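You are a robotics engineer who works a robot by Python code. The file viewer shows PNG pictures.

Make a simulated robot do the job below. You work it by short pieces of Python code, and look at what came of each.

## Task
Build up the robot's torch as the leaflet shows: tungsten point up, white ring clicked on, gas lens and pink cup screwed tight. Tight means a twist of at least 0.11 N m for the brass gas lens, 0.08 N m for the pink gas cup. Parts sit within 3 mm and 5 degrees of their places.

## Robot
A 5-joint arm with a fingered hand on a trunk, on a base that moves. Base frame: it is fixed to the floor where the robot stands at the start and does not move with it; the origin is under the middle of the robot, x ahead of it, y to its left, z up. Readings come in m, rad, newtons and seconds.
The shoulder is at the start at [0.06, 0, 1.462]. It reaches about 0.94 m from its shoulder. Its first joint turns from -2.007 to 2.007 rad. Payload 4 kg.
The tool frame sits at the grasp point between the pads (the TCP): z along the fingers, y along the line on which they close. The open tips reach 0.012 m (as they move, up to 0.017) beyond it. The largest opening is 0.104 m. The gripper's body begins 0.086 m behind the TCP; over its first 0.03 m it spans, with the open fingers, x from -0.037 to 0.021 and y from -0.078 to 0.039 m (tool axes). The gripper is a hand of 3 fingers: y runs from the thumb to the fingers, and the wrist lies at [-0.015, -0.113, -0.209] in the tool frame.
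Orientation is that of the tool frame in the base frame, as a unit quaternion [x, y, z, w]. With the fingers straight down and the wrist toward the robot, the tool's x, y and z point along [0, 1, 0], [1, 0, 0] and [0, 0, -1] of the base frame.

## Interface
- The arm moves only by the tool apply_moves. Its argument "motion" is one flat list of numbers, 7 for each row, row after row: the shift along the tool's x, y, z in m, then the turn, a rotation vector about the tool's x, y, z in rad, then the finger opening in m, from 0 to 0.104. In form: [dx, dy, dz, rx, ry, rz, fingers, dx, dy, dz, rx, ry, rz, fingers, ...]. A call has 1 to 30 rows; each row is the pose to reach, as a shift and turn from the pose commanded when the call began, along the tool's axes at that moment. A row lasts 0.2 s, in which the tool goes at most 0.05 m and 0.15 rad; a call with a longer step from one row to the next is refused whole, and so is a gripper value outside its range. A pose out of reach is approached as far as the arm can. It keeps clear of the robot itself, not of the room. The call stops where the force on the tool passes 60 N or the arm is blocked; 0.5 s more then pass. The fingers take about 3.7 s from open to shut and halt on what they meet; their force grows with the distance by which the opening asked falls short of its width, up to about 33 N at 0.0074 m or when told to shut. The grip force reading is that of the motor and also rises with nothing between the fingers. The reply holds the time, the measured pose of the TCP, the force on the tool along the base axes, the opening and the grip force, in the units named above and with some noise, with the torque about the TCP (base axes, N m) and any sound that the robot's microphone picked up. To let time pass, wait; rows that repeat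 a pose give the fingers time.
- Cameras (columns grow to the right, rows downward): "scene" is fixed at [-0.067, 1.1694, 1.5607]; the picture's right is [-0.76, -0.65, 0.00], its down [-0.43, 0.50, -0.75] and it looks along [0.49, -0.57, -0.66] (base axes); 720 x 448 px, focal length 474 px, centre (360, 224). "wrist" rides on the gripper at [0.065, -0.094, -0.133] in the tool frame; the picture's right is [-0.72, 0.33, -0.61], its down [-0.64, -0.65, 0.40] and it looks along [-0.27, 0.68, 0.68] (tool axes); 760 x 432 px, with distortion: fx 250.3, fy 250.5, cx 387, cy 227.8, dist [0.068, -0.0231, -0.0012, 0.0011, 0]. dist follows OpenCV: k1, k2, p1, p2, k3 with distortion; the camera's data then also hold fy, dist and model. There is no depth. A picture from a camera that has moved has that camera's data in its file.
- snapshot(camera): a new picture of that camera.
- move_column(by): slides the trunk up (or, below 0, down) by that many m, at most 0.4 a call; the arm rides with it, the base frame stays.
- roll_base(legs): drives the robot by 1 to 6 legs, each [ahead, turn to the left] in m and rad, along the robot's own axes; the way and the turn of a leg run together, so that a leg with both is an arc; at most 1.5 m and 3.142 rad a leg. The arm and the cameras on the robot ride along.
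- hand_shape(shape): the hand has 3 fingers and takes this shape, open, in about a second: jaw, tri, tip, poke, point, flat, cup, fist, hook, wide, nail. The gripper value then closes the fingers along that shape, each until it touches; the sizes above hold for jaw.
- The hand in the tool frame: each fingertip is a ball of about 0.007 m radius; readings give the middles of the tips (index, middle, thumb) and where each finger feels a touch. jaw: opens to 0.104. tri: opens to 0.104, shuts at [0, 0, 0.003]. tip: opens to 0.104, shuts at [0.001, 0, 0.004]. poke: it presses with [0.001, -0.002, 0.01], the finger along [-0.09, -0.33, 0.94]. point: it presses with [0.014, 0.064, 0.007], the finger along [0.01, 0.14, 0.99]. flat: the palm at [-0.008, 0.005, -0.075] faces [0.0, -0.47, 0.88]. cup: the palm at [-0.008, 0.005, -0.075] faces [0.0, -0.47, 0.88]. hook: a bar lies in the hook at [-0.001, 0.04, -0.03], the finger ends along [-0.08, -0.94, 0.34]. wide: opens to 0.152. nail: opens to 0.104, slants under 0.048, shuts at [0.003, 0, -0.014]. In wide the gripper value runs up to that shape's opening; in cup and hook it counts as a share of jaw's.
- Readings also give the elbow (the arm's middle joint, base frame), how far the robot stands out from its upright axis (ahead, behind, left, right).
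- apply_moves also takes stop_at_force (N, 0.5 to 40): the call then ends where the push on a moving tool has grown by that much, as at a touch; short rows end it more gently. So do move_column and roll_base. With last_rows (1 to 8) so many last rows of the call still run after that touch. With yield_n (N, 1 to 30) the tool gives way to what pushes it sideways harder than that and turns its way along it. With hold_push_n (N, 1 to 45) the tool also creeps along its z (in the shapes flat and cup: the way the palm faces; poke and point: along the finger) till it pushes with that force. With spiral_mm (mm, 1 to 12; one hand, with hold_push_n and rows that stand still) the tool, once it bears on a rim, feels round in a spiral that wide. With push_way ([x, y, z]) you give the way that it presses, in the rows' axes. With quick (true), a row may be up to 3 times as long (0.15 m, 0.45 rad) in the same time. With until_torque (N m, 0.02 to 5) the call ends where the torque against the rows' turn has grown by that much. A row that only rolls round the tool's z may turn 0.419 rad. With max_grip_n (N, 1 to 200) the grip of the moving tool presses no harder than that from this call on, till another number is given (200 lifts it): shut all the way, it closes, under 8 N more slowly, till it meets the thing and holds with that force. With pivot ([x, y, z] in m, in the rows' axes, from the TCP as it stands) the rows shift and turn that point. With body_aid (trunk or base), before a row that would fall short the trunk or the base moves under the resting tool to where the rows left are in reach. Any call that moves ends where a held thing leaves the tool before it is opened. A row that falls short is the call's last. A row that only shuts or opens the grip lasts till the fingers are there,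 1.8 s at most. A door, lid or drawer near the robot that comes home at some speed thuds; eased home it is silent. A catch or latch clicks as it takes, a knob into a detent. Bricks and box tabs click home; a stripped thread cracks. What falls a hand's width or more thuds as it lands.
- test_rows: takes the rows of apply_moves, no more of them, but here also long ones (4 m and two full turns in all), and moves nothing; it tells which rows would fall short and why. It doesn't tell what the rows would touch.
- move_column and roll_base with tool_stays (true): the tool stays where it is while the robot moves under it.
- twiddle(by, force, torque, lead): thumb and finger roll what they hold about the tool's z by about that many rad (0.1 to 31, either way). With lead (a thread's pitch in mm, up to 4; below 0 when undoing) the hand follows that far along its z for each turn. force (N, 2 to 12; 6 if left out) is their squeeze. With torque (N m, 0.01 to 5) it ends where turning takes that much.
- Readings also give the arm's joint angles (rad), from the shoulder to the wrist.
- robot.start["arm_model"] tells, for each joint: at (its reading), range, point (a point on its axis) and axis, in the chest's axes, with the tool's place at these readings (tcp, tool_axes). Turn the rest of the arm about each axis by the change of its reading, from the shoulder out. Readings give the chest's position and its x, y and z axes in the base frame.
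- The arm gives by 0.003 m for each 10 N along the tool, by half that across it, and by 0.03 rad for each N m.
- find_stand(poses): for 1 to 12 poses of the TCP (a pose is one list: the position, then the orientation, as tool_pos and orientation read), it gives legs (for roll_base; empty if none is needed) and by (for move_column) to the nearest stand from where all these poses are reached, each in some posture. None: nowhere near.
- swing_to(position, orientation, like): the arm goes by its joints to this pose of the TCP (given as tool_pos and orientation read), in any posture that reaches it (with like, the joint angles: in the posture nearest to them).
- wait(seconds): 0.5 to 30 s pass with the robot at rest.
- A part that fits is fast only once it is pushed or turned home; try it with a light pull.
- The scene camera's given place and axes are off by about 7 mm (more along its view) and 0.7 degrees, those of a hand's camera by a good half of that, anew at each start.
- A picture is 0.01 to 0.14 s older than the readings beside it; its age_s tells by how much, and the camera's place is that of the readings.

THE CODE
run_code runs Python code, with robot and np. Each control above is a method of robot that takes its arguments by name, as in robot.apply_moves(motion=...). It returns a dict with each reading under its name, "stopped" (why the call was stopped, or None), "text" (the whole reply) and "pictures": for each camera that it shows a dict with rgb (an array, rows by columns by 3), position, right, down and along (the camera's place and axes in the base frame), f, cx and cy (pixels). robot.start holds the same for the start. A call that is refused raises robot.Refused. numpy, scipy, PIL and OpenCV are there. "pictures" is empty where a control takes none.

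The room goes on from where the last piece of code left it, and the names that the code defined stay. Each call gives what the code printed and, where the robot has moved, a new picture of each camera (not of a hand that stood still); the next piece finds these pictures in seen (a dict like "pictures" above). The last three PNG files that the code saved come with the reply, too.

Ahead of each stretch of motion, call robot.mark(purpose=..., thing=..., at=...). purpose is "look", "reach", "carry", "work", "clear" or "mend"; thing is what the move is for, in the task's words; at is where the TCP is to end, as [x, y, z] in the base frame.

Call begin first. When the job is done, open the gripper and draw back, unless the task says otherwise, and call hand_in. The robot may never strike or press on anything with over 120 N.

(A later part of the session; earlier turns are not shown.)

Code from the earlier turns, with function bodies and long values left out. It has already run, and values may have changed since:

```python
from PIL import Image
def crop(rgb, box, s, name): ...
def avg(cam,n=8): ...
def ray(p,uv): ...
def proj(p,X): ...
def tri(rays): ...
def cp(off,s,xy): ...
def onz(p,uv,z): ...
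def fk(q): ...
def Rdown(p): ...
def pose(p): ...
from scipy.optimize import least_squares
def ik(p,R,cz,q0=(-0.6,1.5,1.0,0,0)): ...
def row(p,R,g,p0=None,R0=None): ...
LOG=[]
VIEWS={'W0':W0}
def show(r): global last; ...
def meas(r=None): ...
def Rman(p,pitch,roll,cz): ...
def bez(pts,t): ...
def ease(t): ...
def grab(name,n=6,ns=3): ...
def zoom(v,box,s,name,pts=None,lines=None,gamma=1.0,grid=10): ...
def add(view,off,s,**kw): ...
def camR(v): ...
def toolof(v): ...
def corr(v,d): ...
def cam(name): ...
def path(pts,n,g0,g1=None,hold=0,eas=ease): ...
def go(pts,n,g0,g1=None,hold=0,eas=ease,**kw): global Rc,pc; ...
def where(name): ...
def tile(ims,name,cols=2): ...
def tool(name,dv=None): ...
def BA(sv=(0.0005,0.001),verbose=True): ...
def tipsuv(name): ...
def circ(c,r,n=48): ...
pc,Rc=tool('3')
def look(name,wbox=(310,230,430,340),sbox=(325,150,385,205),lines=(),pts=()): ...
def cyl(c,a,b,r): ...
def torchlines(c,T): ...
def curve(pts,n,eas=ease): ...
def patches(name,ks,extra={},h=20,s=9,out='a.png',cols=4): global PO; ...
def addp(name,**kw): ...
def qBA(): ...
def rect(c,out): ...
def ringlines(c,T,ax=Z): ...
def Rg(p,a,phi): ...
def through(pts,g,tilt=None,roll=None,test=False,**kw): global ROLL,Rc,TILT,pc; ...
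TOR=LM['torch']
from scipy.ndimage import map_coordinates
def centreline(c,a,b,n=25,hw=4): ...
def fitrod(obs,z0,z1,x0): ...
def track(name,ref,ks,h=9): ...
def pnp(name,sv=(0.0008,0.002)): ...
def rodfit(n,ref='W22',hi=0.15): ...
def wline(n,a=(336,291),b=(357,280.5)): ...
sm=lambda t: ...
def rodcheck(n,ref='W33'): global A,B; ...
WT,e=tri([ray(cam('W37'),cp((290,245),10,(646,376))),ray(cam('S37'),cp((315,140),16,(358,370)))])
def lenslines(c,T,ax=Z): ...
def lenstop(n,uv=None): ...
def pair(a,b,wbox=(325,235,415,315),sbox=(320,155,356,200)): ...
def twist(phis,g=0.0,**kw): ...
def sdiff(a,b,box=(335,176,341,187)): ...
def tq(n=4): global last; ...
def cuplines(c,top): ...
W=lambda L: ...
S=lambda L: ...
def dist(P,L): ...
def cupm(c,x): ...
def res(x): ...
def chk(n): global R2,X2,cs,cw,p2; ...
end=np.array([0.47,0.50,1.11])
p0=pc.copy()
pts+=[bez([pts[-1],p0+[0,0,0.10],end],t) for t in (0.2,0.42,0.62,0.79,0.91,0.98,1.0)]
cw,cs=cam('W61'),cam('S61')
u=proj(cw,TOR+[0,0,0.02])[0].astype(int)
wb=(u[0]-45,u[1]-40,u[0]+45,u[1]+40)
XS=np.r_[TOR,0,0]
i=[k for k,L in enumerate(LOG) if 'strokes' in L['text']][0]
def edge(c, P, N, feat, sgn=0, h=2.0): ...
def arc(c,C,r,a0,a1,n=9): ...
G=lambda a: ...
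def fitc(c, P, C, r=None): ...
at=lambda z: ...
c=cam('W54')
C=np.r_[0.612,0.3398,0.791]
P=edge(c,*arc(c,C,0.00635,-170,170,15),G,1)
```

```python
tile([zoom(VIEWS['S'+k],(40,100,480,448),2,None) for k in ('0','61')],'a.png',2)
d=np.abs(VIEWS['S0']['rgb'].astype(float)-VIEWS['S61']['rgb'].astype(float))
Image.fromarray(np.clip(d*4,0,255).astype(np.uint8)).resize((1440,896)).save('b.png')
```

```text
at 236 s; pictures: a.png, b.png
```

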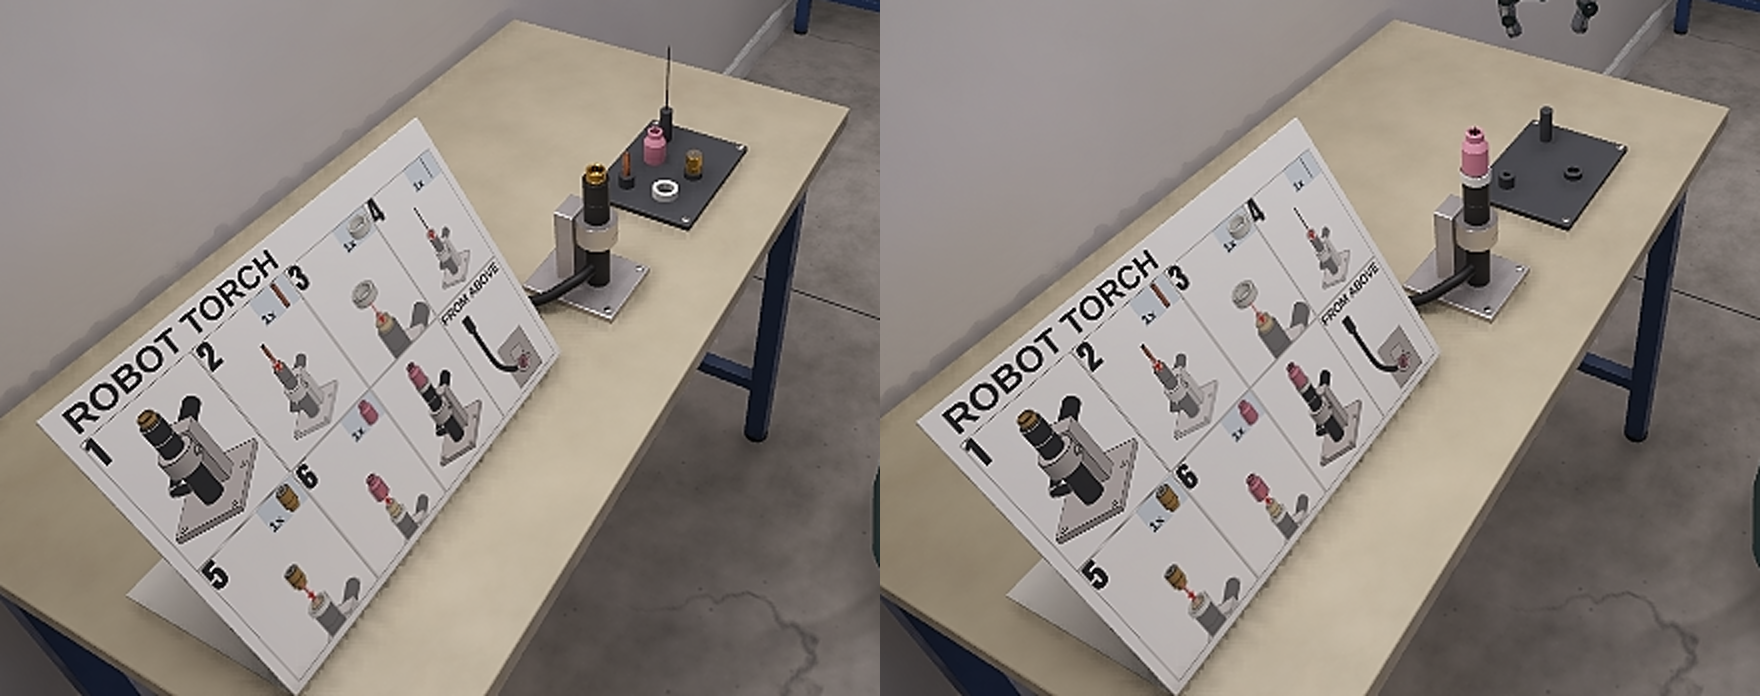

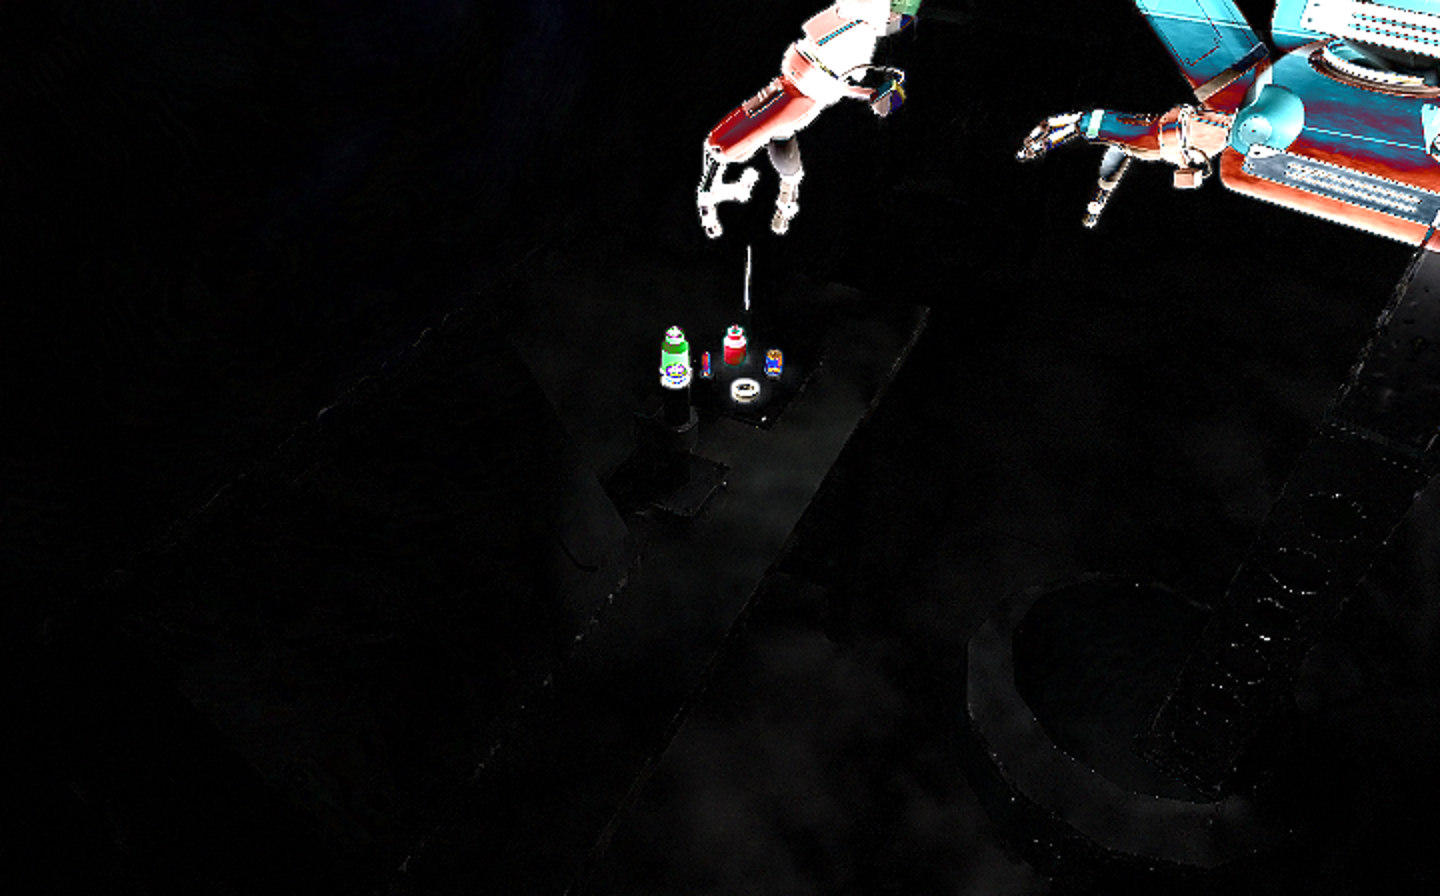

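Request:
hand_in()

```text
Handed in.
```

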